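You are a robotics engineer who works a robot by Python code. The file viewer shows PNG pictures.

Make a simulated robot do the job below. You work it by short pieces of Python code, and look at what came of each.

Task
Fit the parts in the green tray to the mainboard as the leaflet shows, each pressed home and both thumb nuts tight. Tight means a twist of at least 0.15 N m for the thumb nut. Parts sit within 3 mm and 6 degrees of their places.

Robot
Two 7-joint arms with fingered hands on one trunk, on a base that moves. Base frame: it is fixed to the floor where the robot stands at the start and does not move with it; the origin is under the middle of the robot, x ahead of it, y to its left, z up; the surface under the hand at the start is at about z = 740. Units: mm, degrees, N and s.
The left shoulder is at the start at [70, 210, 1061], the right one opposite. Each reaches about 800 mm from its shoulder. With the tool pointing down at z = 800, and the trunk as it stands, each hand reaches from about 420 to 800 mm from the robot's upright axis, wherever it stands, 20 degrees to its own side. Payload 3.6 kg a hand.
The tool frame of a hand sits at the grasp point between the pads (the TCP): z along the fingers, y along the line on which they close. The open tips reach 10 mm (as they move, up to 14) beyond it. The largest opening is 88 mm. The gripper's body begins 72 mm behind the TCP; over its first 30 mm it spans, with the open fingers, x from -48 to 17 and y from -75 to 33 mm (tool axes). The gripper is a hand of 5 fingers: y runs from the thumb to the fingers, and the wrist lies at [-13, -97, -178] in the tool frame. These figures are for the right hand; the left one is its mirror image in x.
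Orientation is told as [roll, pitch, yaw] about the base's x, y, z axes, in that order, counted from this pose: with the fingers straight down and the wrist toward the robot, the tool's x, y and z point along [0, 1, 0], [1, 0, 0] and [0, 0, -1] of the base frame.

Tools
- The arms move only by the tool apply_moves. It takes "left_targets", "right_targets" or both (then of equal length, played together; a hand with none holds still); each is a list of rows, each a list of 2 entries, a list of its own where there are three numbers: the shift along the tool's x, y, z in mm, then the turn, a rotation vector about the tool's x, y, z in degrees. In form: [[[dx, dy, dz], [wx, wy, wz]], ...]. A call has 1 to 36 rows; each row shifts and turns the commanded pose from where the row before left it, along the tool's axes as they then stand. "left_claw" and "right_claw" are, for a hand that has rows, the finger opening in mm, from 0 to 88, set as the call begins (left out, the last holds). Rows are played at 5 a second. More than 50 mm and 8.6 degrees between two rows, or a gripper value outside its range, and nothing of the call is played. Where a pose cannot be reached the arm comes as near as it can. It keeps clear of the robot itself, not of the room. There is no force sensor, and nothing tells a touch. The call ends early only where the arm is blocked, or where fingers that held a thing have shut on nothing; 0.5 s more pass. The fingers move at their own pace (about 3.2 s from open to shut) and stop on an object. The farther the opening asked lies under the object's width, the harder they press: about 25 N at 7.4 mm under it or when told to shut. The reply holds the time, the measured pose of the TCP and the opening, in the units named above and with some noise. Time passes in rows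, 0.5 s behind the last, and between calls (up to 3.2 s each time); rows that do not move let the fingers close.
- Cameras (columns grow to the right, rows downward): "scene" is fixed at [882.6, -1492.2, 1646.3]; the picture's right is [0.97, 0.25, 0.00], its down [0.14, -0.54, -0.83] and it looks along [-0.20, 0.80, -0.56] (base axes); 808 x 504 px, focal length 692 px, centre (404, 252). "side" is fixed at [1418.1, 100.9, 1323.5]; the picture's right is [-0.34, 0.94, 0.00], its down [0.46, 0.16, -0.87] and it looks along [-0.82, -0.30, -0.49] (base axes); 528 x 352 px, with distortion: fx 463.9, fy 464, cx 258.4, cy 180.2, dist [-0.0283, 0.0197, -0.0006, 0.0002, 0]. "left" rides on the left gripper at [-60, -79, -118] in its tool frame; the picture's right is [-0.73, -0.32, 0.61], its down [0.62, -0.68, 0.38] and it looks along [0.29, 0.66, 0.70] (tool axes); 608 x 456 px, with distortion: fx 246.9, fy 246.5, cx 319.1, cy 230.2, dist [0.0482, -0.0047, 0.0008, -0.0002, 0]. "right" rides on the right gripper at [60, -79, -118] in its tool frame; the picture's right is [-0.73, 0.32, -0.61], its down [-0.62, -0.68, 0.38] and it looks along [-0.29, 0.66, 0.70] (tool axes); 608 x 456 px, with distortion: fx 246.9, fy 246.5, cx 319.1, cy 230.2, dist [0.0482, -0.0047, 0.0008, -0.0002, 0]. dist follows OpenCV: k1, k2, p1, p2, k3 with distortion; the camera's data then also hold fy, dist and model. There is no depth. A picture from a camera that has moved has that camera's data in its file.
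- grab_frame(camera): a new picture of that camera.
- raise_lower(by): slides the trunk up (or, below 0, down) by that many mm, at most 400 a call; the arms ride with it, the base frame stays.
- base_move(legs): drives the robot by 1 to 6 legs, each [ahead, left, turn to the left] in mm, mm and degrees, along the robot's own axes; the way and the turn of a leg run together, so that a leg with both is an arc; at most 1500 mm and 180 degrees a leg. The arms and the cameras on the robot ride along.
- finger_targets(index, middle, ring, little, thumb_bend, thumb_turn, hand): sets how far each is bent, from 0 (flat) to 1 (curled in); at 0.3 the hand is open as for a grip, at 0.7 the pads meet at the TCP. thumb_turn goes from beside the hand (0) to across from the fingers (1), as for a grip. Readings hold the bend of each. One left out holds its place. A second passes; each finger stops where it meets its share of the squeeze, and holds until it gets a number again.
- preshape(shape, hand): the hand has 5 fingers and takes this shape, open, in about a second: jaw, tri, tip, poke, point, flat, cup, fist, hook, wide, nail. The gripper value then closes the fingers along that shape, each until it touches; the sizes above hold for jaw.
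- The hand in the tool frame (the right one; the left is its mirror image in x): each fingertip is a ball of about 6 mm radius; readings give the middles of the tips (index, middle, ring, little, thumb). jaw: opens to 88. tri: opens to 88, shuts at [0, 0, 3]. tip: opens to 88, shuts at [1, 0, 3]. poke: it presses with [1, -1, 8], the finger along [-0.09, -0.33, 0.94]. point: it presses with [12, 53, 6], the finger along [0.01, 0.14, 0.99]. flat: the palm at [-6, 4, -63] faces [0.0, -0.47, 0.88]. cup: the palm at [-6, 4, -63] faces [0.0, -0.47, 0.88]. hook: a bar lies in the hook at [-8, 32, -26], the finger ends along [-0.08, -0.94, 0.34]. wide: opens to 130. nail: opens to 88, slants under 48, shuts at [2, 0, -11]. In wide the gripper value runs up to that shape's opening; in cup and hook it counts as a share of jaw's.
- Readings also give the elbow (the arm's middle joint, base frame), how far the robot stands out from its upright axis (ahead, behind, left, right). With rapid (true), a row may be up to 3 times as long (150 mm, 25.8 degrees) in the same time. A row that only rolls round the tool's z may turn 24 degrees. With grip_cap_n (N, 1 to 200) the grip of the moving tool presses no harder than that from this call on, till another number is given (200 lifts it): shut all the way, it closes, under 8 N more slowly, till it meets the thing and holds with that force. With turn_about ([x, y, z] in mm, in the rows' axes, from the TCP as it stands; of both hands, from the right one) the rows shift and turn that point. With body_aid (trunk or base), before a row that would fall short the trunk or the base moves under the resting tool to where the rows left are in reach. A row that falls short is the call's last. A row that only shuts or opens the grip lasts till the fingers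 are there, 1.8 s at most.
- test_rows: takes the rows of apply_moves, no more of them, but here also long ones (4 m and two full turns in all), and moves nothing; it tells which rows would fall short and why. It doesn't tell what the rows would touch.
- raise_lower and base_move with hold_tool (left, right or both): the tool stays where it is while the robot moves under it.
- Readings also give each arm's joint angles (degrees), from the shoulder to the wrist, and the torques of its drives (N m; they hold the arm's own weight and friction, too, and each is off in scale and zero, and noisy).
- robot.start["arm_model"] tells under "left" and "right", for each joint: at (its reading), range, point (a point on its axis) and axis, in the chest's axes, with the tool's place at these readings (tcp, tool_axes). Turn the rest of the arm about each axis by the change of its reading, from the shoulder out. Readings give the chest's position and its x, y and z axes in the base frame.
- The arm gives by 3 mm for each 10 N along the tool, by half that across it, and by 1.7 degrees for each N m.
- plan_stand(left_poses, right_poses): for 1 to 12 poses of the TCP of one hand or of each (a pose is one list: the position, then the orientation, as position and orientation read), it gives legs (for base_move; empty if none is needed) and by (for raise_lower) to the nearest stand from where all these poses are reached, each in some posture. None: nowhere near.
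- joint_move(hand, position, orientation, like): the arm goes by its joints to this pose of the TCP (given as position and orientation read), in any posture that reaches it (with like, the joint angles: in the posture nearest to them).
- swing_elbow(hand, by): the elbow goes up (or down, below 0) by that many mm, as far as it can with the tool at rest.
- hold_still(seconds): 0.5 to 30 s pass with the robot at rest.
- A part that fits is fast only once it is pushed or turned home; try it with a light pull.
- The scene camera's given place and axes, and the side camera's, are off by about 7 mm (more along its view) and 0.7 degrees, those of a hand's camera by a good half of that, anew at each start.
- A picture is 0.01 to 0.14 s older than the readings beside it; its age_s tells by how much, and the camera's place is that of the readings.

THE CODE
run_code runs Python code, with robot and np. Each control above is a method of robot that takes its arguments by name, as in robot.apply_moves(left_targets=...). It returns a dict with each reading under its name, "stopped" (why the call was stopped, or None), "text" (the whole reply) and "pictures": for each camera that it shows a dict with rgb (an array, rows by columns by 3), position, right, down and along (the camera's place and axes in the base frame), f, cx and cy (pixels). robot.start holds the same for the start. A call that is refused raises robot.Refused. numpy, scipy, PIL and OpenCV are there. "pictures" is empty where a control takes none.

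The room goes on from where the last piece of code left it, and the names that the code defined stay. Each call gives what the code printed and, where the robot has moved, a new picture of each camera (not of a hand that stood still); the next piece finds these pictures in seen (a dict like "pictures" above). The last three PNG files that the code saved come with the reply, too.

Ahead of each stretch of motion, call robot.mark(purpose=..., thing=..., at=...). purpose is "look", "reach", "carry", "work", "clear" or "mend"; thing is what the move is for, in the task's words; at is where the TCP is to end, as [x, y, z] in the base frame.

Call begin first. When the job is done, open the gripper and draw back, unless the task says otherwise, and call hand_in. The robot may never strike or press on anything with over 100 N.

Request:
begin()

```text
The code runs in /workdir/runs/start0.
t: 0.0
left_position: [549.1, 148.2, 985.4]
left_orientation: [0.0, 0.1, 0.0]
left_finger_gap: 87.4
left_shape: jaw
left_bend: [0.3, 0.3, 0.3, 0.3, 0.3, 0.97]
left_fingertips: [[-5.4, 49.0, 1.7], [8.8, 49.8, 2.8], [23.4, 49.8, 0.7], [36.2, 47.5, -16.3], [-0.3, -50.2, 0.4]]
left_joint angles: [104.6, 45.2, -89.1, 108.5, 70.0, -80.9, 64.9]
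left_joint torques: [14.73, -2.04, 5.97, -0.95, -0.59, 0.28, -0.13]
left_elbow: [299.1, 408.8, 1121.2]
right_position: [462.9, -330.4, 1072.6]
right_orientation: [-0.1, 0.1, 0.0]
right_finger_gap: 87.7
right_shape: jaw
right_bend: [0.3, 0.3, 0.3, 0.3, 0.3, 0.97]
right_fingertips: [[4.4, 49.0, 1.2], [-8.5, 49.9, 3.6], [-23.4, 49.4, -0.9], [-35.8, 47.8, -16.5], [-0.8, -50.0, 0.6]]
right_joint angles: [-0.2, 121.9, 17.8, 114.1, 105.6, -59.3, 35.1]
right_joint torques: [5.82, 9.01, 4.45, -2.77, -0.1, 0.45, -0.04]
right_elbow: [97.8, -468.0, 1228.6]
trunk travel left (down, up): [-596.0, 344.0]
robot x, y, heading: [3.0, 0.3, -0.1]
stands out: [613.0, 267.0, 470.0, 545.0]
chest position: [2.4, -1.8, 1061.5]
chest axes: [[1.0, 0.0, -0.0024], [0.0, 1.0, 0.0005], [0.0024, -0.0005, 1.0]]
at 0 s; pictures: scene, right, left, side
```

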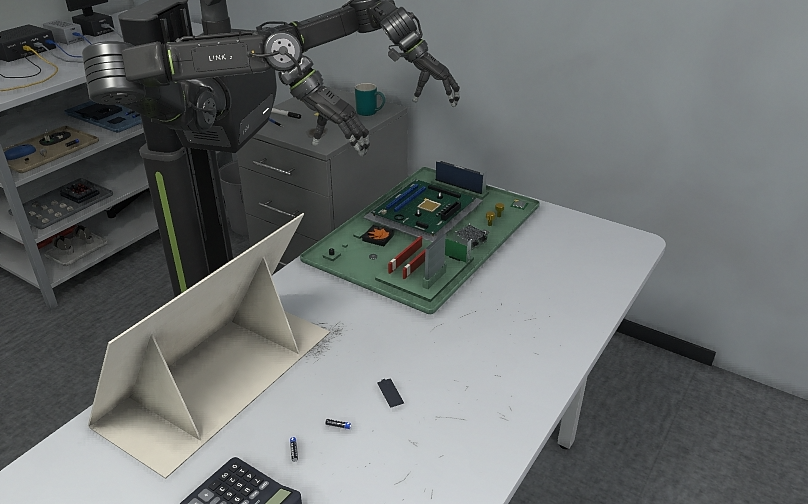

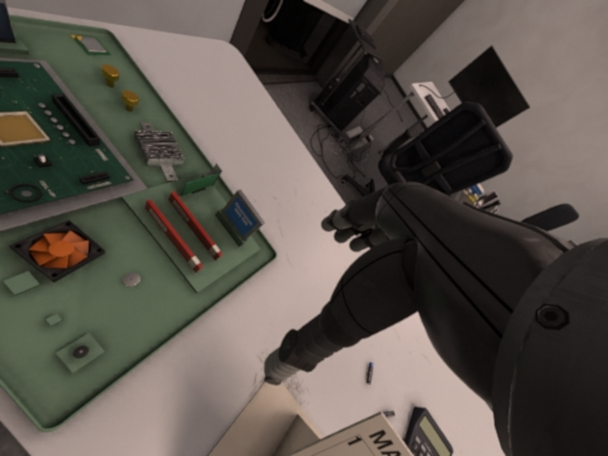

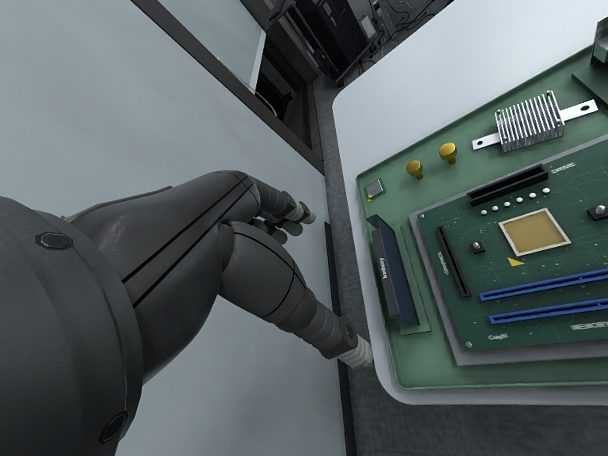

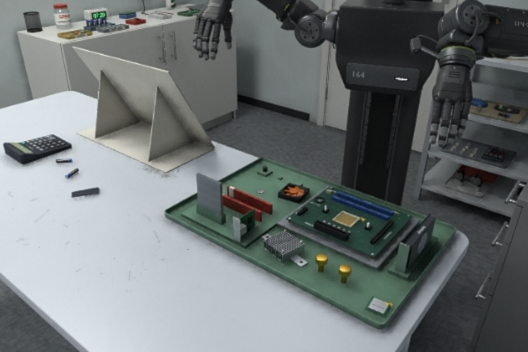

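```python
import numpy as np, cv2
from PIL import Image
S=robot.start
print(S.keys())
for k,p in S['pictures'].items():
    print(k,{a:(b if a!='rgb' else b.shape) for a,b in p.items()})
print(S['arm_model'])
def crop(p,x0,y0,x1,y1,s,name):
    im=p['rgb'][y0:y1,x0:x1]
    im=cv2.resize(np.ascontiguousarray(im),None,fx=s,fy=s,interpolation=cv2.INTER_CUBIC)
    Image.fromarray(im).save(name)
P0=S['pictures']
crop(P0['scene'],290,140,560,330,5,'a.png')
crop(P0['side'],150,140,480,340,4,'b.png')
crop(P0['left'],340,0,608,420,3,'c.png')
```

```text
dict_keys(['stopped', 'text', 't', 'left_position', 'left_orientation', 'left_finger_gap', 'left_shape', 'left_bend', 'left_fingertips', 'left_joint angles', 'left_joint torques', 'left_elbow', 'right_position', 'right_orientation', 'right_finger_gap', 'right_shape', 'right_bend', 'right_fingertips', 'right_joint angles', 'right_joint torques', 'right_elbow', 'trunk travel left (down, up)', 'robot x, y, heading', 'stands out', 'chest position', 'chest axes', 'pictures', 'arm_model'])
scene {'position': array([  882.6, -1492.2,  1646.3]), 'right': array([0.969, 0.247, 0.   ]), 'down': array([ 0.1381, -0.5419, -0.829 ]), 'along': array([-0.2048,  0.8033, -0.5592]), 'f': 692.4, 'cx': 404.0, 'cy': 252.0, 'age_s': 0.065, 'rgb': (504, 808, 3)}
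right {'position': array([ 383.6, -271.5, 1192.4]), 'right': array([ 0.3243, -0.7261,  0.6064]), 'down': array([-0.6809, -0.6241, -0.3832]), 'along': array([ 0.6566, -0.2886, -0.6968]), 'f': 246.9, 'cx': 319.1, 'cy': 230.2, 'fy': 246.5, 'dist': array([ 0.0482, -0.0047,  0.0008, -0.0002,  0.    ]), 'model': 'radial', 'age_s': 0.021, 'rgb': (456, 608, 3)}
left {'position': array([ 470. ,   86. , 1103.8]), 'right': array([-0.3232, -0.7256, -0.6075]), 'down': array([-0.6827,  0.6234, -0.3812]), 'along': array([ 0.6553,  0.2916, -0.6969]), 'f': 246.9, 'cx': 319.1, 'cy': 230.2, 'fy': 246.5, 'dist': array([ 0.0482, -0.0047,  0.0008, -0.0002,  0.    ]), 'model': 'radial', 'age_s': 0.029, 'rgb': (456, 608, 3)}
side {'position': array([1418.1,  100.9, 1323.5]), 'right': array([-0.3382,  0.9411,  0.    ]), 'down': array([ 0.4566,  0.1641, -0.8744]), 'along': array([-0.8228, -0.2958, -0.4853]), 'f': 463.9, 'cx': 258.4, 'cy': 180.2, 'fy': 464.0, 'dist': array([-0.0283,  0.0197, -0.0006,  0.0002,  0.    ]), 'model': 'radial', 'age_s': 0.128, 'rgb': (352, 528, 3)}
{'left': {'at': [104.61, 45.15, -89.14, 108.54, 70.03, -80.91, 64.87], 'range': [[-66.0, 170.0], [-23.0, 147.0], [-147.0, 147.0], [2.0, 144.0], [-164.0, 164.0], [-81.0, 81.0], [-172.0, 172.0]], 'point': [[67.5, 142.9, 0.2], [67.5, 210.8, 0.2], [130.3, 276.1, 16.7], [296.6, 407.8, 60.8], [361.7, 337.6, 79.5], [446.8, 160.6, 104.9], [480.0, 160.5, 61.1]], 'axis': [[0.0, -1.0, 0.0005], [-0.2545, 0.0005, 0.9671], [-0.682, -0.7091, -0.1791], [0.2647, -0.0111, -0.9643], [-0.4295, 0.8939, -0.1282], [-0.721, -0.4249, -0.5473], [-0.6047, 0.0003, 0.7964]], 'slides': [False, False, False, False, False, False, False], 'tcp': [544.3, 147.9, -72.6], 'tool_axes': [[-0.0001, 1.0, -0.0005], [1.0, 0.0001, 0.0037], [0.0037, -0.0005, -1.0]]}, 'right':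 {'at': [-0.19, 121.87, 17.75, 114.13, 105.65, -59.33, 35.05], 'range': [[-66.0, 170.0], [-23.0, 147.0], [-147.0, 147.0], [2.0, 144.0], [-164.0, 164.0], [-81.0, 81.0], [-172.0, 172.0]], 'point': [[67.5, -141.8, 0.4], [67.5, -209.7, 0.4], [67.5, -287.9, 49.1], [95.4, -465.5, 170.0], [187.7, -440.1, 189.0], [359.9, -342.2, 192.8], [393.1, -342.3, 149.0]], 'axis': [[0.0, -1.0, 0.0005], [-1.0, 0.0, 0.001], [0.0005, -0.8489, 0.5285], [-0.3041, 0.5033, 0.8088], [0.8692, 0.4941, 0.0193], [0.4574, -0.8184, 0.3478], [0.6048, -0.0004, -0.7964]], 'slides': [False, False, False, False, False, False, False], 'tcp': [457.4, -329.7, 15.3], 'tool_axes': [[-0.0001, 1.0, -0.0006], [1.0, 0.0001, 0.0038], [0.0038, -0.0006, -1.0]]}}
at 0 s; pictures: a.png, b.png, c.png
```

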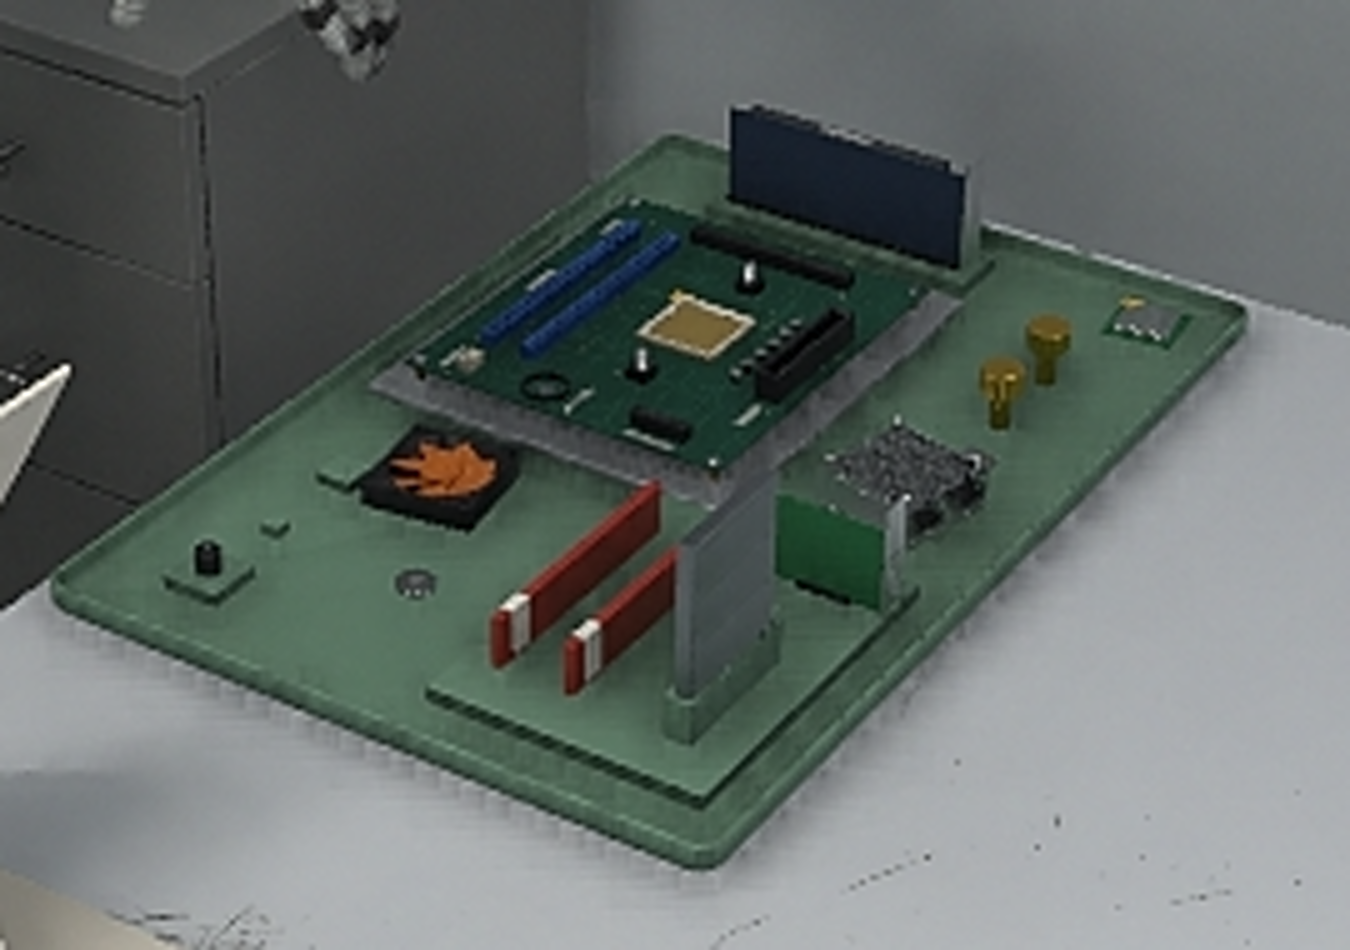

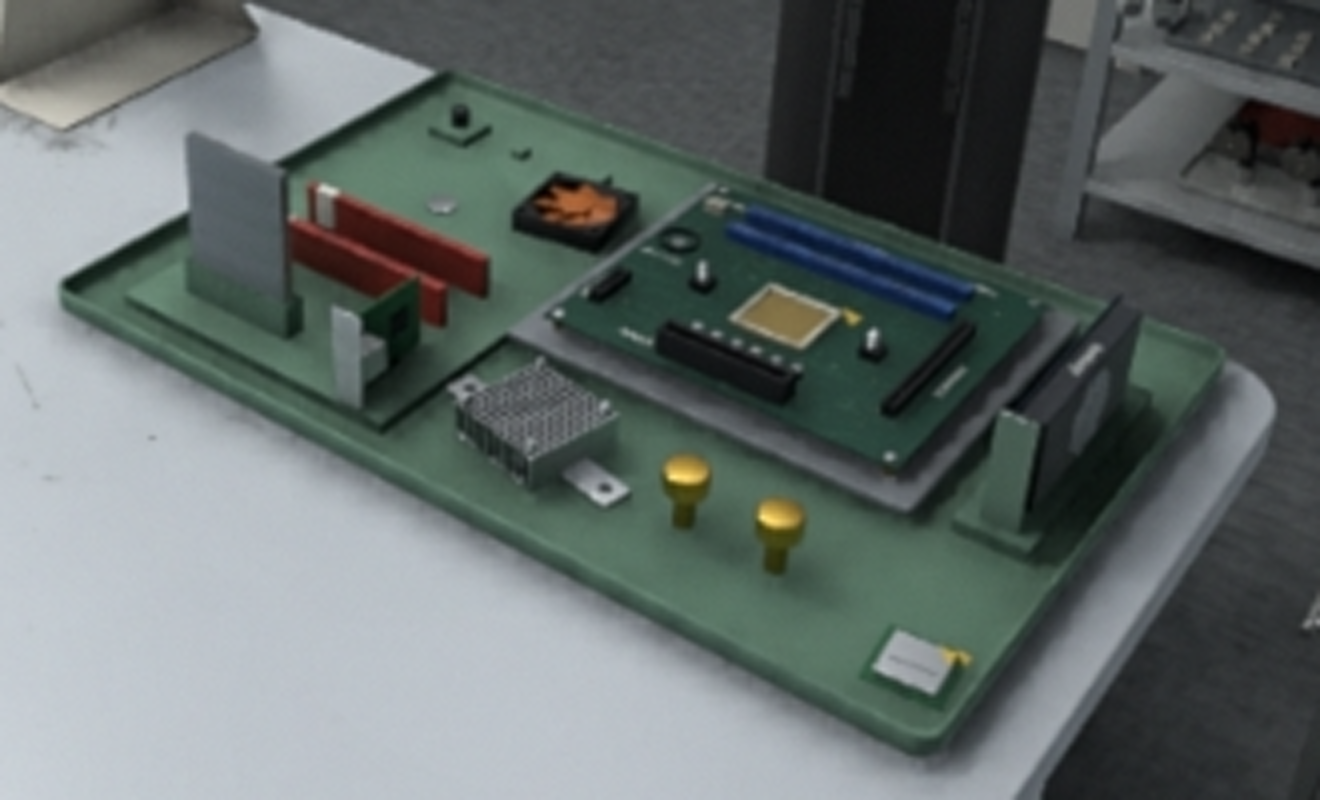

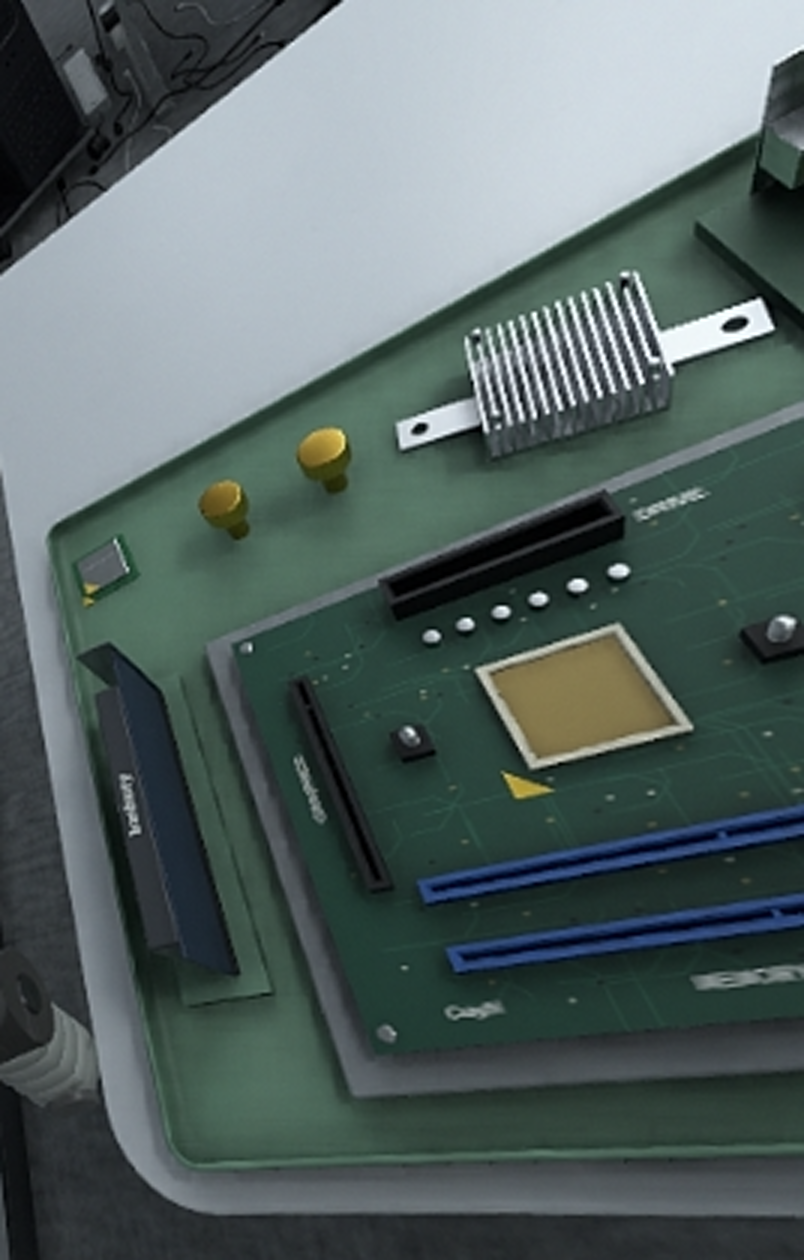

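```python
from scipy.spatial.transform import Rotation as Rot
from scipy.optimize import least_squares
def K_(p):
    return np.array([[p['f'],0,p['cx']],[0,p.get('fy',p['f']),p['cy']],[0,0,1.]])
def D_(p): return np.array(p.get('dist',np.zeros(5)),float)
def Rc_(p):
    R=np.array([p['right'],p['down'],p['along']],float)
    u,s,vt=np.linalg.svd(R); return u@vt
def proj(p,X):
    X=np.atleast_2d(np.array(X,float))
    c=(X-p['position'])@Rc_(p).T
    x=c[:,0]/c[:,2]; y=c[:,1]/c[:,2]
    k1,k2,p1,p2,k3=D_(p); r2=x*x+y*y
    rad=1+k1*r2+k2*r2**2+k3*r2**3
    xd=x*rad+2*p1*x*y+p2*(r2+2*x*x); yd=y*rad+p1*(r2+2*y*y)+2*p2*x*y
    K=K_(p)
    return np.stack([K[0,0]*xd+K[0,2],K[1,1]*yd+K[1,2]],1)
def ray(p,uv):
    pt=cv2.undistortPointsIter(np.array(uv,float).reshape(1,1,2),K_(p),D_(p),None,None,(cv2.TERM_CRITERIA_COUNT|cv2.TERM_CRITERIA_EPS,50,1e-9)).ravel() if hasattr(cv2,'undistortPointsIter') else cv2.undistortPoints(np.array(uv,float).reshape(1,1,2),K_(p),D_(p)).ravel()
    d=Rc_(p).T@np.array([pt[0],pt[1],1]); return d/np.linalg.norm(d)
def onz(p,uv,z):
    d=ray(p,uv); o=np.array(p['position']); return o+d*(z-o[2])/d[2]
def tri(obs):
    A=np.zeros((3,3));b=np.zeros(3)
    for p,uv in obs:
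        d=ray(p,uv);M=np.eye(3)-np.outer(d,d);A+=M;b+=M@p['position']
    X=np.linalg.solve(A,b)
    return X,[np.round(proj(p,X)[0]-uv,1) for p,uv in obs]
np.set_printoptions(precision=2,suppress=True)
sc,sd=P0['scene'],P0['side']
print(tri([(sc,(303,213)),(sd,(168,71))]))
print(tri([(sc,(108,343)),(sd,(73,47))]))
print(tri([(sc,(329,331)),(sd,(166,172))]))
print(tri([(sc,(166,477)),(sd,(77,134))]))
print(onz(sc,(90,427),740),onz(sd,(214,147),740))
crop(P0['right'],0,0,304,440,3,'a.png')
crop(P0['right'],200,340,480,456,4,'b.png')
```

```text
(array([ 436.76, -488.93, 1004.34]), [array([-0.5, -1.3]), array([-0.4,  0.9])])
(array([ 300.62, -885.98, 1002.93]), [array([-0.9, -1.8]), array([-0.4,  0.8])])
(array([ 474.34, -501.33,  741.28]), [array([-0.4, -0.6]), array([-0.3,  0.4])])
(array([ 341.84, -897.87,  739.92]), [array([-0.5, -0.8]), array([-0.3,  0.4])])
[ 164.25 -838.66  740.  ] [ 281.74 -448.    740.  ]
at 0 s; pictures: a.png, b.png
```

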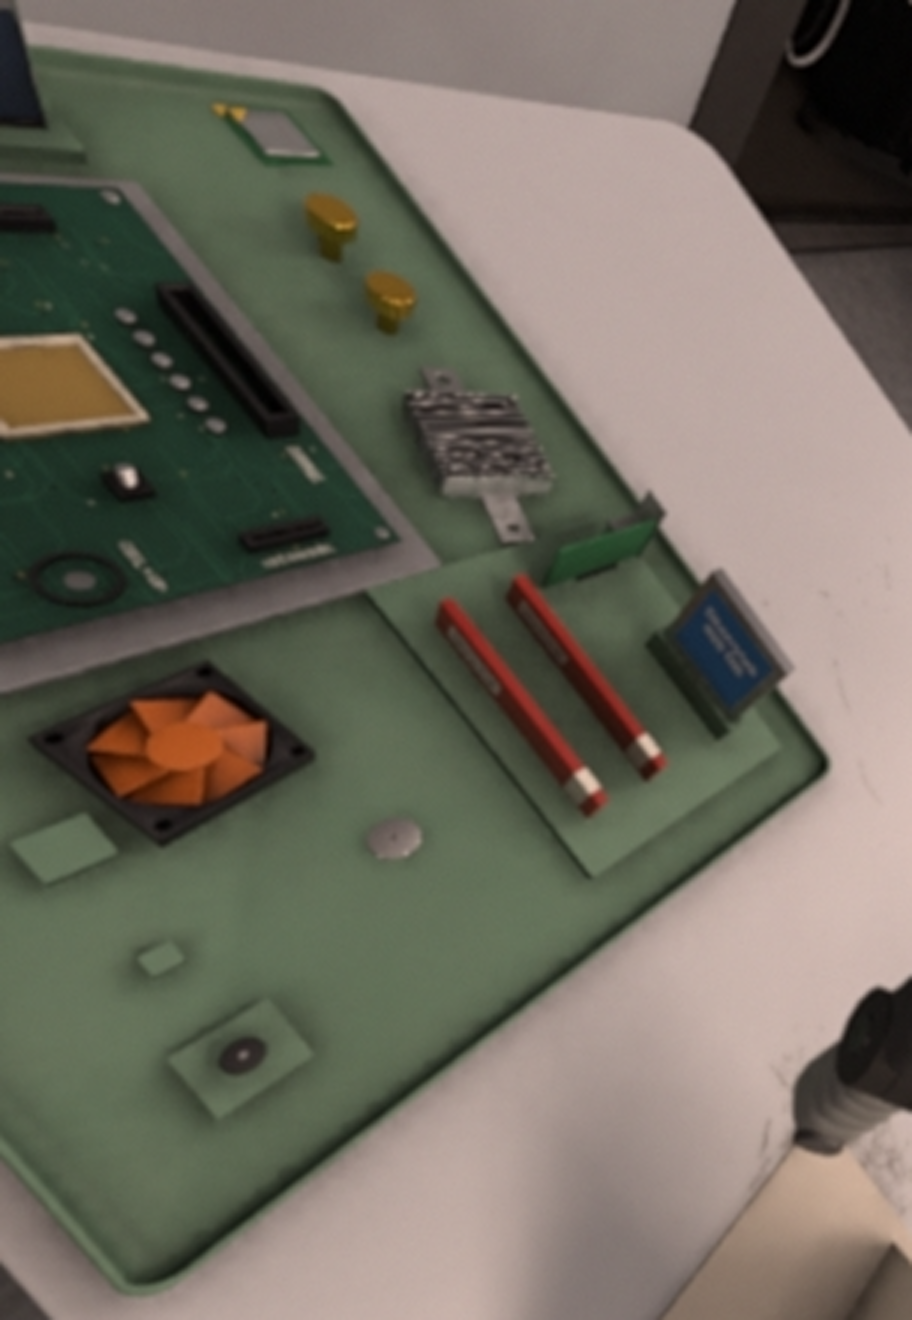

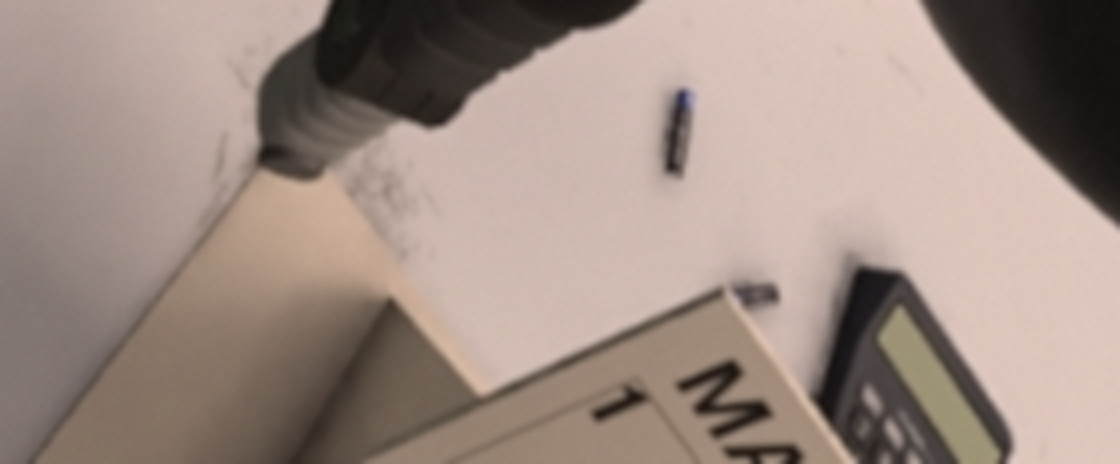

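```python
R0=np.array([[0,1,0],[1,0,0],[0,0,-1.]]).T
def rpy2R(o): return Rot.from_euler('xyz',o,degrees=True).as_matrix()@R0
def R2rpy(R): return Rot.from_matrix(R@R0.T).as_euler('xyz',degrees=True)
AM=S['arm_model']
def fk(hand,q,chest=None,pts=False):
    m=AM[hand]; T=np.eye(4); P=[]
    for i in range(7):
        a=np.array(m['axis'][i]);a=a/np.linalg.norm(a);pt=np.array(m['point'][i])
        P.append(T[:3,:3]@pt+T[:3,3])
        th=np.radians(q[i]-m['at'][i]);Kx=np.array([[0,-a[2],a[1]],[a[2],0,-a[0]],[-a[1],a[0],0]])
        Ri=np.eye(3)+np.sin(th)*Kx+(1-np.cos(th))*Kx@Kx
        Ti=np.eye(4);Ti[:3,:3]=Ri;Ti[:3,3]=pt-Ri@pt;T=T@Ti
    p=T[:3,:3]@np.array(m['tcp'])+T[:3,3];R=T[:3,:3]@np.array(m['tool_axes']).T
    if chest is None: chest=(np.array(S['chest position']),np.array(S['chest axes']).T)
    p=chest[0]+chest[1]@p;R=chest[1]@R
    if pts: return p,R,[chest[0]+chest[1]@x for x in P]
    return p,R
def ik(hand,p,R,q0,chest=None,w=0.02):
    rg=np.array(AM[hand]['range']);q0=np.clip(np.array(q0,float),rg[:,0]+1.01,rg[:,1]-1.01)
    def f(q):
        pp,RR=fk(hand,q,chest)
        return np.r_[pp-p,np.degrees(Rot.from_matrix(RR@R.T).as_rotvec())*3,w*(q-q0)]
    r=least_squares(f,q0,bounds=(rg[:,0]+1,rg[:,1]-1),max_nfev=60)
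    return r.x,np.linalg.norm(r.fun[:6])
for h in('left','right'):
    print(fk(h,S[h+'_joint angles'],pts=True))
CAM={}
for h in('left','right'):
    R=rpy2R(S[h+'_orientation']);p=P0[h]
    CAM[h]=(R.T@(p['position']-np.array(S[h+'_position'])),Rc_(p)@R)
    print(CAM[h])
def vcam(h,pos,R):
    p=dict(P0[h]);p['position']=np.array(pos)+R@CAM[h][0];M=CAM[h][1]@R.T
    p['right'],p['down'],p['along']=M;return p
mask=np.zeros((456,608),np.uint8)
cv2.fillPoly(mask,[np.array([[260,365],[290,325],[345,270],[318,222],[385,180],[425,183],[520,222],[608,235],[608,456],[500,456],[490,405],[415,315],[300,372],[272,388]])],1)
dist=cv2.distanceTransform(np.pad(1-mask,1),cv2.DIST_L2,5)[1:-1,1:-1]
A,B,C,Dd=np.array([437,-489,1004.]),np.array([301,-886,1003.]),np.array([158,-838,744.]),np.array([292,-442,744.])
G=np.array([(A*(1-u)+B*u)*(1-v)+(Dd*(1-u)+C*u)*v for u in np.linspace(0,1,7) for v in np.linspace(0,1,5)])
nL=np.cross(B-A,Dd-A);nL/=np.linalg.norm(nL); nL*=np.sign(nL[2]);print(nL)
rng=np.random.default_rng(0);res=[]
for i in range(60000):
    pos=rng.uniform([50,-800,950],[420,-350,1250]);o=rng.uniform([-50,-70,-110],[40,20,10])
    R=rpy2R(o)
    tips=[pos+R@np.array(t) for t in([0,55,5],[0,-55,5],[-40,50,-10])]
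    if min((t-A)@nL for t in tips)<70: continue
    c=vcam('right',pos,R)
    if ((G-c['position'])@c['along']).min()<50: continue
    uv=proj(c,G)
    if uv.min()<2 or uv[:,0].max()>605 or uv[:,1].max()>453: continue
    if dist[uv[:,1].astype(int),uv[:,0].astype(int)].min()<3: continue
    U=uv.reshape(7,5,2)
    s=min(np.linalg.norm(np.diff(U,axis=0),axis=2).min()/70,np.linalg.norm(np.diff(U,axis=1),axis=2).min()/75)
    res.append((s,pos,o))
res.sort(key=lambda r:-r[0])
for s,pos,o in res[:25]:
    q,e=ik('right',pos,rpy2R(o),S['right_joint angles'])
    print(round(s,2),pos,o,q.round(),round(e,1))
```

```text
(array([546.87, 146.57, 987.97]), array([[-0.,  1.,  0.],
       [ 1.,  0., -0.],
       [-0.,  0., -1.]]), [array([  69.9 ,  141.1 , 1061.61]), array([  69.9 ,  209.  , 1061.64]), array([ 132.69,  274.35, 1078.  ]), array([ 298.98,  406.18, 1121.73]), array([ 364.22,  336.07, 1140.32]), array([ 449.62,  159.2 , 1165.61]), array([ 482.75,  159.14, 1121.76])])
(array([ 460.14, -331.5 , 1076.02]), array([[ 0.,  1.,  0.],
       [ 1., -0., -0.],
       [-0.,  0., -1.]]), [array([  69.9 , -143.6 , 1061.67]), array([  69.9 , -211.5 , 1061.63]), array([  70.03, -289.7 , 1110.33]), array([  98.23, -467.28, 1231.19]), array([ 190.56, -441.88, 1250.05]), array([ 362.76, -343.98, 1253.59]), array([ 395.93, -344.09, 1209.77])])
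(array([ -62.2 ,  -79.31, -118.26]), array([[-0.73, -0.32,  0.61],
       [ 0.62, -0.68,  0.38],
       [ 0.29,  0.66,  0.7 ]]))
(array([  58.69,  -79.51, -119.76]), array([[-0.73,  0.32, -0.61],
       [-0.62, -0.68,  0.39],
       [-0.29,  0.66,  0.7 ]]))
[-0.82  0.28  0.51]
0.53 [ 105.96 -724.82 1213.96] [ -6.96 -11.97   4.08] [ 43. 142. -57.  52. 163. -80. -72.] 31.9
0.51 [ 151.94 -762.35 1229.17] [-19.58   3.15   9.51] [ 23. 138. -53.  40. 163. -80. -85.] 28.3
0.49 [  92.71 -717.38 1228.85] [-21.06  -3.59   5.42] [ 39. 146. -57.  53. 160. -80. -81.] 12.5
0.48 [  67.38 -667.88 1155.02] [-13.95 -13.53  -3.46] [ 75. 146. -51.  79. 131. -80. -53.] 3.7
0.46 [  76.41 -792.28 1233.74] [  1.35 -16.84   6.81] [ 45. 135. -56.  38. 163. -80. -73.] 85.1
0.46 [  89.35 -752.28 1212.48] [ 1.92 -7.3  -3.2 ] [ 40. 140. -60.  46. 163. -80. -66.] 51.6
0.46 [  52.55 -684.44 1201.4 ] [ -0.09 -15.48 -16.83] [ 63. 146. -51.  64. 142. -80. -45.] 15.0
0.45 [  53.6  -676.31 1216.86] [-26.42  -3.38  -2.19] [ 67. 146. -41.  76. 122. -80. -57.] 18.2
0.44 [ 128.17 -721.63 1216.24] [  0.33  -5.38 -13.08] [ 34. 142. -57.  49. 163. -80. -55.] 20.2
0.44 [  57.03 -620.81 1142.28] [-24.68 -12.75   0.51] [ 94. 146. -46.  98. 113. -80. -46.] 29.9
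0.44 [ 115.82 -604.18 1184.73] [-36.18   2.3    7.06] [ 77. 146. -37. 103. 113. -80. -49.] 7.8
0.44 [  83.63 -622.72 1186.69] [-37.25  -1.73   6.54] [ 83. 146. -39.  99. 112. -80. -54.] 14.5
0.44 [ 176.96 -763.31 1189.59] [-2.21  2.32 -5.57] [ 21. 134. -53.  39. 163. -80. -63.] 33.3
0.43 [ 106.97 -590.28 1213.19] [-32.78  -0.43   9.87] [ 76. 146. -34.  99. 119. -80. -50.] 23.3
0.43 [ 118.09 -773.99 1247.89] [-8.37  1.35  8.69] [ 27. 139. -56.  40. 163. -80. -80.] 64.9
0.41 [ 100.12 -586.12 1235.64] [-28.32   0.     4.85] [ 73. 146. -31.  96. 119. -80. -44.] 37.8
0.41 [ 215.32 -551.6  1188.71] [-44.44  18.87   7.8 ] [ 55. 143. -24. 113. 107. -80. -36.] 0.0
0.41 [ 100.87 -772.97 1247.3 ] [-10.71   3.43   0.39] [ 26. 141. -59.  38. 163. -80. -77.] 51.3
0.4 [ 130.66 -698.94 1213.64] [  6.77  -5.04 -28.3 ] [ 33. 145. -58.  53. 163. -80. -39.] 2.2
0.4 [ 122.97 -724.18 1228.55] [-9.7   5.82  9.65] [ 28. 146. -58.  53. 163. -80. -79.] 43.4
0.4 [ 145.85 -558.01 1172.32] [-38.02   6.68   2.46] [ 75. 146. -34. 116. 107. -80. -34.] 9.8
0.4 [  95.97 -568.64 1204.27] [-27.22  -7.59  -1.16] [ 84. 146. -34. 106. 114. -80. -33.] 29.9
0.4 [ 133.82 -616.74 1239.22] [-25.02   8.95  -0.98] [ 55. 146. -32.  87. 121. -80. -44.] 30.1
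0.39 [ 251.13 -668.24 1247.45] [-27.43  19.87   4.92] [ 14. 146. -32.  58. 142. -80. -64.] 4.5
0.39 [ 112.96 -556.14 1119.39] [-38.43  -2.16  -1.17] [ 95. 146. -44. 126.  97. -80. -30.] 25.8
at 0 s; pictures: none, as the robot has not moved
```

```python
from scipy.optimize import minimize
from scipy.ndimage import map_coordinates
big=np.ones((456+1200,608+1200),np.uint8);big[600:-600,600:-600]=mask
sdf=cv2.distanceTransform(1-big,cv2.DIST_L2,5)-cv2.distanceTransform(big,cv2.DIST_L2,5)
rgR=np.array(AM['right']['range']);qs=np.array(S['right_joint angles'])
def cost(q,ret=False):
    pos,R,PP=fk('right',q,pts=True)
    tips=[pos+R@np.array(t) for t in([0,55,5],[0,-55,5],[-40,50,-10])]
    cl=min((t-A)@nL for t in tips)
    c=vcam('right',pos,R)
    z=((G-c['position'])@c['along'])
    if z.min()<30: return 100-z.min()
    uv=proj(c,G)
    sv=map_coordinates(sdf,[np.clip(uv[:,1]+600,0,1655),np.clip(uv[:,0]+600,0,1807)],order=1)
    U=uv.reshape(7,5,2)
    a=np.linalg.norm(np.diff(U,axis=0),axis=2)/70;b=np.linalg.norm(np.diff(U,axis=1),axis=2)/75
    s=np.mean(np.r_[a.ravel(),b.ravel()]**-6.)**(-1/6)
    if ret: return s,pos,R2rpy(R),sv.min(),cl,PP[3]
    return -s+0.01*np.clip(3-sv,0,None).sum()+0.02*max(0,70-cl)+2e-6*((q-qs)**2).sum()
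out=[]
for i in range(14):
    q0=np.clip(ik('right',res[i][1],rpy2R(res[i][2]),qs)[0]+rng.normal(0,15,7),rgR[:,0]+4,rgR[:,1]-4)
    r=minimize(cost,q0,method='Nelder-Mead',bounds=list(zip(rgR[:,0]+4,rgR[:,1]-4)),options=dict(maxfev=1500,adaptive=True))
    out.append((r.fun,r.x))
out.sort(key=lambda r:r[0])
for f,q in out: print(round(f,2),q.round(),cost(q,True))
for uv in [(301,258),(431,313),(540,202),(424,166)]: print(onz(sc,uv,748))
for uv in [(262,157),(165,212),(383,327),(457,228)]: print(onz(sd,uv,748))
```

```text
-0.87 [ 40. 118. -33.  61. 126. -77. -76.] (np.float64(0.9077435636750442), array([ 284.73, -718.96, 1104.19]), array([-24.57,   5.07,  24.83]), np.float32(3.0006804), np.float64(70.00323101282213), array([   4.45, -489.87, 1176.54]))
-0.86 [ 39. 138. -50.  85. 144. -54. -80.] (np.float64(0.9001259178319001), array([ 266.8 , -679.84, 1108.38]), array([-32.98,   6.42,  23.25]), np.float32(3.0007048), np.float64(97.12850981738559), array([ -50.96, -432.38, 1239.34]))
-0.86 [ 30. 120. -50.  45. 160. -77. -98.] (np.float64(0.9180738792712436), array([ 248.81, -758.33, 1071.52]), array([-21.82,  -3.6 ,  25.83]), np.float32(3.0000126), np.float64(76.63924866056581), array([  19.41, -489.26, 1185.23]))
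-0.85 [ 37. 119. -30.  62. 126. -77. -75.] (np.float64(0.892110814006846), array([ 290.91, -713.35, 1112.57]), array([-24.78,   6.3 ,  24.72]), np.float32(3.0000021), np.float64(70.00000580778286), array([   8.72, -487.31, 1184.76]))
-0.78 [ 28. 126. -48.  46. 160. -77. -99.] (np.float64(0.8445407854437826), array([ 229.86, -758.15, 1126.57]), array([-27.48,  -0.23,  25.23]), np.float32(3.0000002), np.float64(118.55668702250321), array([   8.96, -472.15, 1214.36]))
-0.74 [  4. 132. -34.  44. 160. -77. -89.] (np.float64(0.7911952852858531), array([ 309.25, -723.54, 1155.28]), array([-24.61,  11.56,  23.76]), np.float32(3.0159094), np.float64(70.00137333768966), array([  81.55, -452.08, 1253.88]))
-0.69 [ 79. 143. -56. 120. 110. -55. -54.] (np.float64(0.8373827837437932), array([ 232.99, -582.29, 1080.82]), array([-42.04,   0.61,  22.9 ]), np.float32(-6.02355), np.float64(139.97151878447764), array([-152.8 , -415.49, 1122.95]))
-0.65 [ 64. 143. -30. 137.  97. -68. -65.] (np.float64(0.683058134179428), array([ 249.35, -503.74, 1136.03]), array([-66.97,  43.2 ,  33.19]), np.float32(2.931838), np.float64(172.42275397921225), array([-131.67, -407.85, 1187.26]))
-0.51 [ 31. 141. -53.  57. 158. -77. -43.] (np.float64(0.5507564827818398), array([ 176.02, -697.22, 1187.82]), array([  1.43,  -2.64, -20.02]), np.float32(3.000022), np.float64(199.24620305460218), array([ -30.8 , -420.72, 1264.26]))
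-0.38 [ 76. 143. -68.  54. 153. -77. -24.] (np.float64(0.6016297378159892), array([  18.28, -727.97, 1124.43]), array([ 39.66, -19.08, -52.43]), np.float32(-14.830712), np.float64(303.73143656867217), array([-149.1 , -417.77, 1128.37]))
70.0 [103. 140. -27.  93.  90. -77. -45.] 70.0
70.0 [ 32. 138. -62.  21. 160. -65. -28.] 70.0
70.0 [ 52. 143. -14.  95. 122. -49. -65.] 70.00000004126807
74.8 [ 12. 113. -22.   7. 127. -75. -73.] (np.float64(1.0368956840546204), array([ 117.46, -865.55, 1124.32]), array([-25.98,  -0.24, -22.54]), np.float32(-926.06665), np.float64(167.513200701513), array([  72.99, -497.51, 1176.37]))
[ 331.1  -283.87  748.  ]
[ 662.62 -405.    748.  ]
[838.65 110.57 748.  ]
[500.74 236.   748.  ]
[ 312.41 -285.77  748.  ]
[ 654.72 -399.62  748.  ]
[838.34 108.68 748.  ]
[497.68 226.83 748.  ]
at 0 s; pictures: none, as the robot has not moved
```

```python
from scipy.spatial.transform import Slerp
CMD={h:(np.array(S[h+'_position'],float),rpy2R([0,0,0])) for h in('left','right')}
LAST=S; LOG=[]
def mkrows(p0,Rs,poses):
    rows=[];p,R=p0,Rs
    for pn,Rn in poses:
        rows.append([list(map(float,R.T@(pn-p))),list(map(float,np.degrees(Rot.from_matrix(R.T@Rn).as_rotvec())))]);p,R=pn,Rn
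    return rows
def interp(p0,Rs,wps,step=35,ang=7.5):
    poses=[];p,R=p0,Rs
    for w in wps:
        pn=np.array(w[0],float);Rn=R if w[1] is None else (np.array(w[1]) if np.ndim(w[1])==2 else rpy2R(w[1]))
        st=w[2] if len(w)>2 else step
        rv=Rot.from_matrix(R.T@Rn).as_rotvec()
        n=max(1,int(np.ceil(np.linalg.norm(pn-p)/st-1e-9)),int(np.ceil(np.degrees(np.linalg.norm(rv))/ang-1e-9)))
        for i in range(1,n+1): poses.append((p+(pn-p)*i/n,R@Rot.from_rotvec(rv*i/n).as_matrix()))
        p,R=pn,Rn
    return poses
def show(r,hs=('left','right')):
    print('t',r.get('t'),'stopped',r['stopped'])
    for h in hs:
        print(h,'pos',r[h+'_position'],'ori',r[h+'_orientation'],'gap',r[h+'_finger_gap'],'| cmd',CMD[h][0].round(1),R2rpy(CMD[h][1]).round(1))
        print('   q',r[h+'_joint angles'],'tau',r[h+'_joint torques'])
        print('   tips',r[h+'_fingertips'])
def test(h,wps,start=None,**k):
    p,R=CMD[h];poses=interp(p,R,wps,step=k.get('step',200),ang=k.get('ang',25))
    r=robot.test_rows(**{h+'_targets':mkrows(p,R,poses)});print(r['text']);return r
def go(h,wps,claw=None,step=35,ang=7.5,quiet=False,poses=None,**kw):
    global LAST
    p,R=CMD[h]
    if poses is None: poses=interp(p,R,wps,step,ang)
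    assert len(poses)<=36,len(poses)
    a={h+'_targets':mkrows(p,R,poses)}
    if claw is not None:a[h+'_claw']=claw
    r=robot.apply_moves(**a,**kw);CMD[h]=poses[-1];LAST=r;LOG.append((h,CMD[h],r))
    if r['stopped'] or 'short' in r['text']: print(r['text'])
    if not quiet: show(r,(h,))
    return r
W=[([360,-500,1115],[-16,3,11]),([270,-692,1107],[-30,6,24])]
t=test('right',W)
```

```text
every row is in reach
right fingertips at the last pose, as now bent (base frame): [[311.0, -669.0, 1099.0], [318.0, -680.0, 1105.0], [323.0, -689.0, 1115.0], [325.0, -692.0, 1135.0], [223.0, -713.0, 1113.0]]
at 0 s; pictures: scene, side
```

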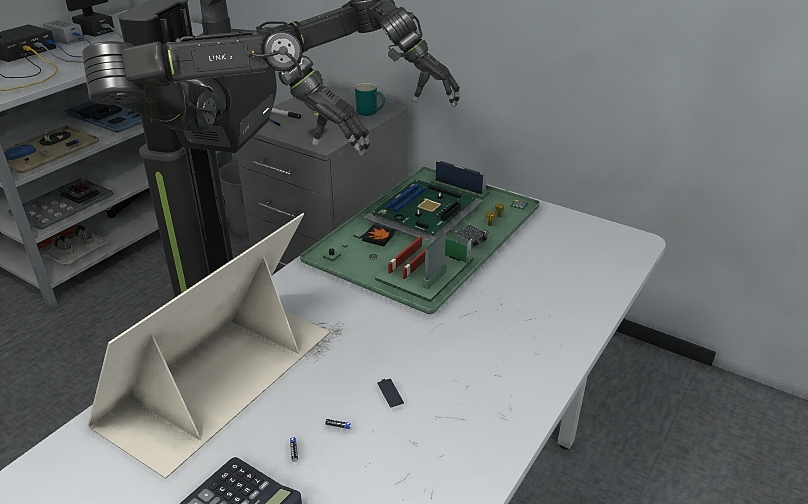

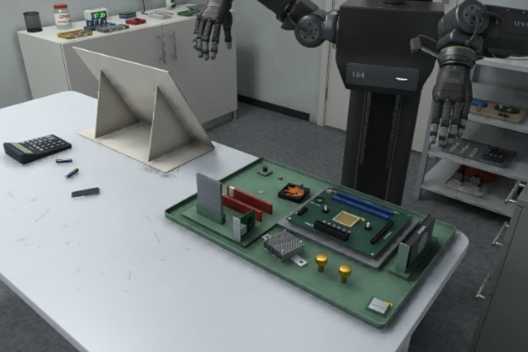

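```python
import time
def grab(cam,n=4):
    ps=[];rs=[]
    for i in range(n):
        r=robot.grab_frame(camera=cam);ps.append(r['pictures'][cam]);rs.append(r)
    p=dict(ps[-1]);p['rgbf']=np.mean([q['rgb'].astype(np.float32) for q in ps],0);p['rgb']=p['rgbf'].round().astype(np.uint8)
    for k in('position','right','down','along'): p[k]=np.mean([q[k] for q in ps],0)
    p['cam']=cam;p['sd']=np.std([q['position'] for q in ps],0)
    p['r']={k:v for k,v in rs[-1].items() if k!='pictures'}
    return p
t0=time.time()
V={}
for c in('scene','side','left','right'): V[c+'0']=grab(c,6)
print(time.time()-t0, V['left0']['sd'], V['left0']['position'], V['right0']['position'], V['left0']['r'])
robot.mark(purpose='look',thing='leaflet',at=[270,-692,1107])
r=go('right',W,step=45)
V['leaf']=grab('right',10)
def rectify(p,o,eu,ev,w,h,s):
    u,v=np.meshgrid(np.arange(int(w*s))/s,np.arange(int(h*s))/s)
    X=o+u[...,None]*eu+v[...,None]*ev
    uv=proj(p,X.reshape(-1,3)).reshape(u.shape+(2,)).astype(np.float32)
    return cv2.remap(p.get('rgbf',p['rgb']).astype(np.float32),uv[...,0],uv[...,1],cv2.INTER_CUBIC).clip(0,255)
eu=(B-A)/np.linalg.norm(B-A);ev=(Dd-A);ev-=eu*(ev@eu);ev/=np.linalg.norm(ev)
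im=rectify(V['leaf'],A-15*eu-15*ev,eu,ev,450,340,3.2)
Image.fromarray((im*255/np.percentile(im,99)).clip(0,255).astype(np.uint8)).save('a.png')
```

```text
7.09194278717041 [0. 0. 0.] [ 470.    86.  1103.8] [ 383.6 -271.5 1192.4] {'stopped': None, 'text': 'taken', 'taken': ''}
t 3.5 stopped None
right pos [267.5, -693.0, 1107.8] ori [-30.0, 6.1, 23.7] gap 87.8 | cmd [ 270. -692. 1107.] [-30.   6.  24.]
   q [51.7, 125.8, -42.0, 78.2, 123.8, -69.8, -71.1] tau [-1.26, 9.24, 4.94, -1.25, 0.28, 0.5, -0.03]
   tips [[4.4, 49.0, 1.2], [-8.5, 49.9, 3.6], [-23.4, 49.4, -0.9], [-35.8, 47.8, -16.5], [-0.8, -50.0, 0.6]]
at 4 s; pictures: scene, right, side, a.png
```

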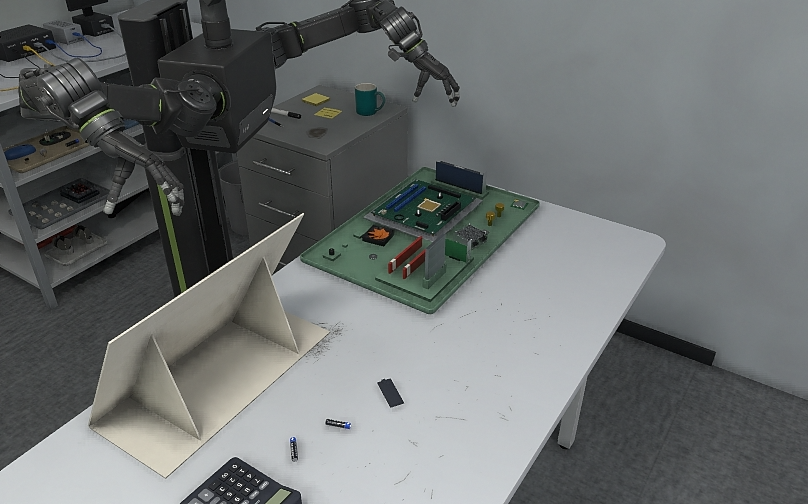

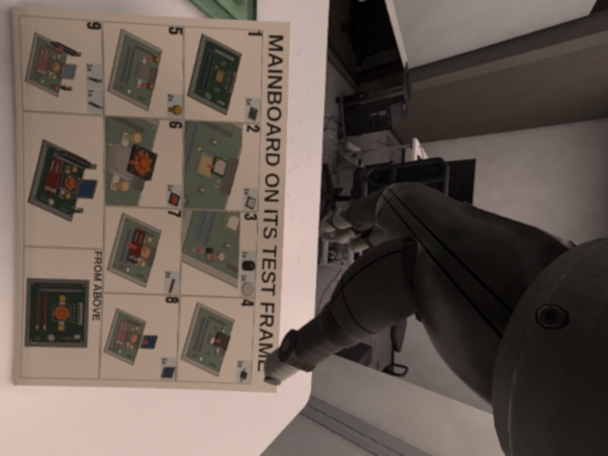

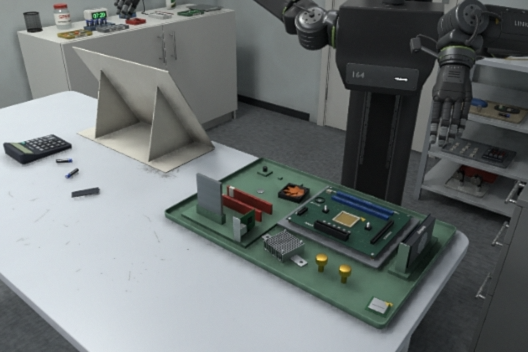

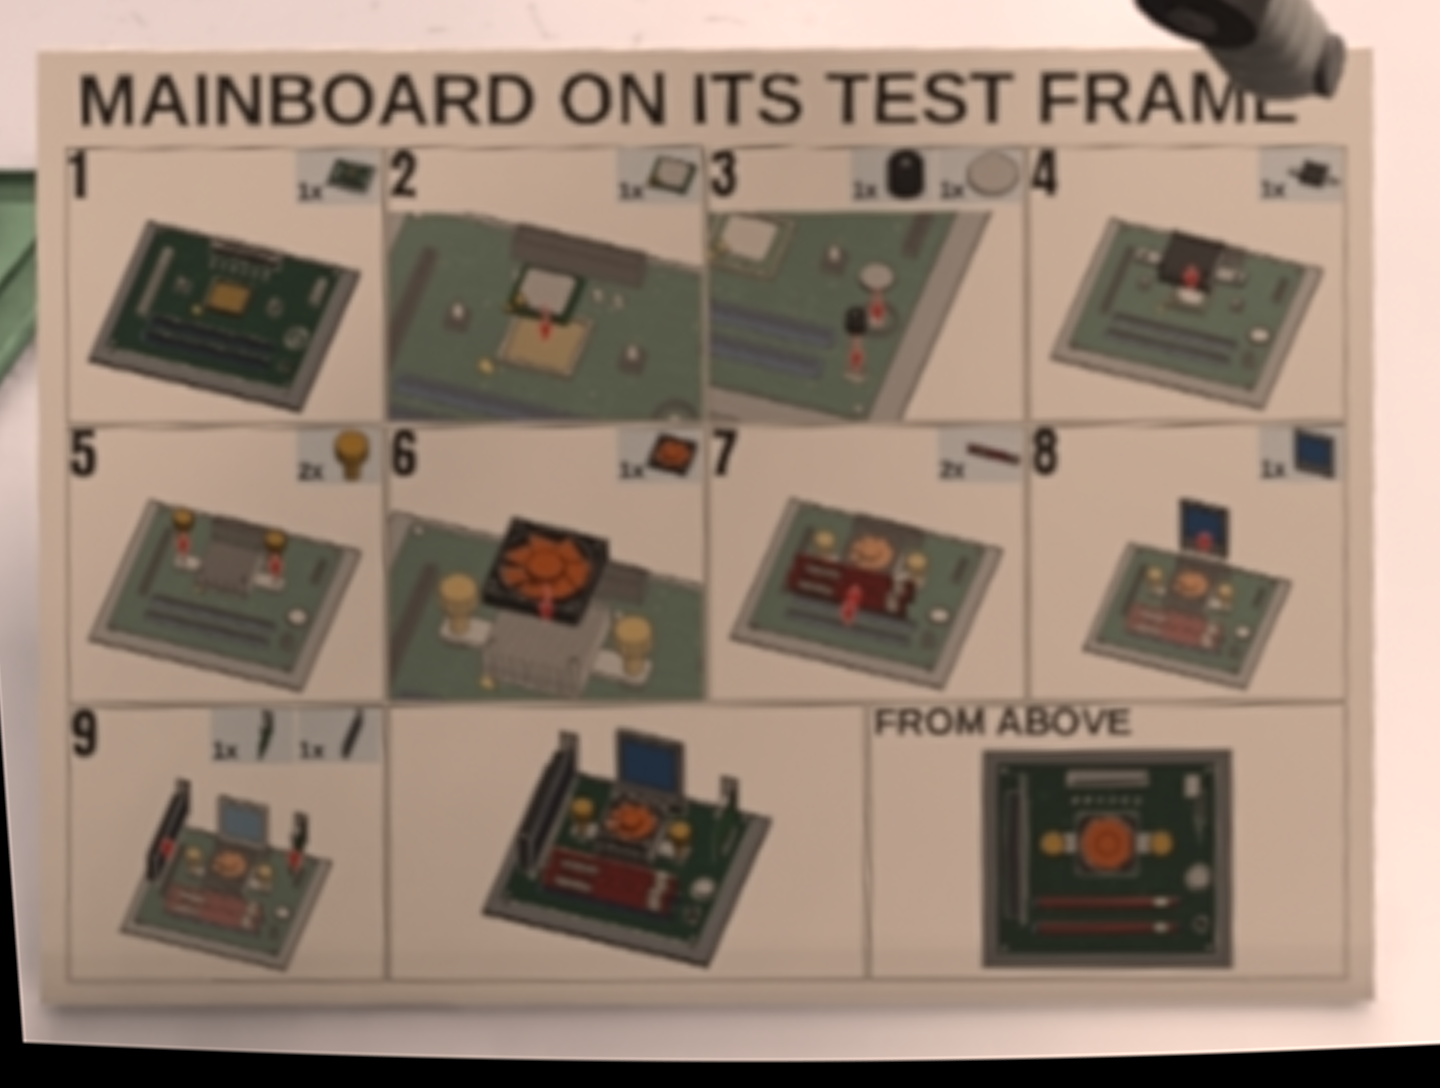

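```python
from scipy.ndimage import gaussian_filter
def rl(img,sig,it=25):
    img=img.astype(np.float32)+1;e=img.copy()
    g=lambda x:cv2.GaussianBlur(x,(0,0),sig)
    for i in range(it): e*=g(img/g(e))
    return e-1
def sharp(p,sig=0.9,it=25):
    q=dict(p);q['rgbf']=rl(p.get('rgbf',p['rgb']),sig,it).clip(0,255);q['rgb']=q['rgbf'].astype(np.uint8);return q
def save(im,name,gain=None,gamma=1.0):
    im=np.array(im,float)
    if gain is None: gain=255/np.percentile(im,99.5)
    Image.fromarray((255*((im*gain).clip(0,255)/255)**gamma).astype(np.uint8)).save(name)
L=sharp(V['leaf'],0.9,40)
wb=np.array([0.86,1.0,1.13])
save(rectify(L,A+105*eu+28*ev,eu,ev,205,178,6.5)*wb,'a.png')
save(rectify(L,A+120*eu+200*ev,eu,ev,270,95,6.0)*wb,'b.png')
save(np.hstack([rectify(L,A+5*eu+28*ev,eu,ev,102,265,4.5),rectify(L,A+305*eu+28*ev,eu,ev,102,265,4.5)])*wb,'c.png')
```

```text
at 4 s; pictures: a.png, b.png, c.png
```

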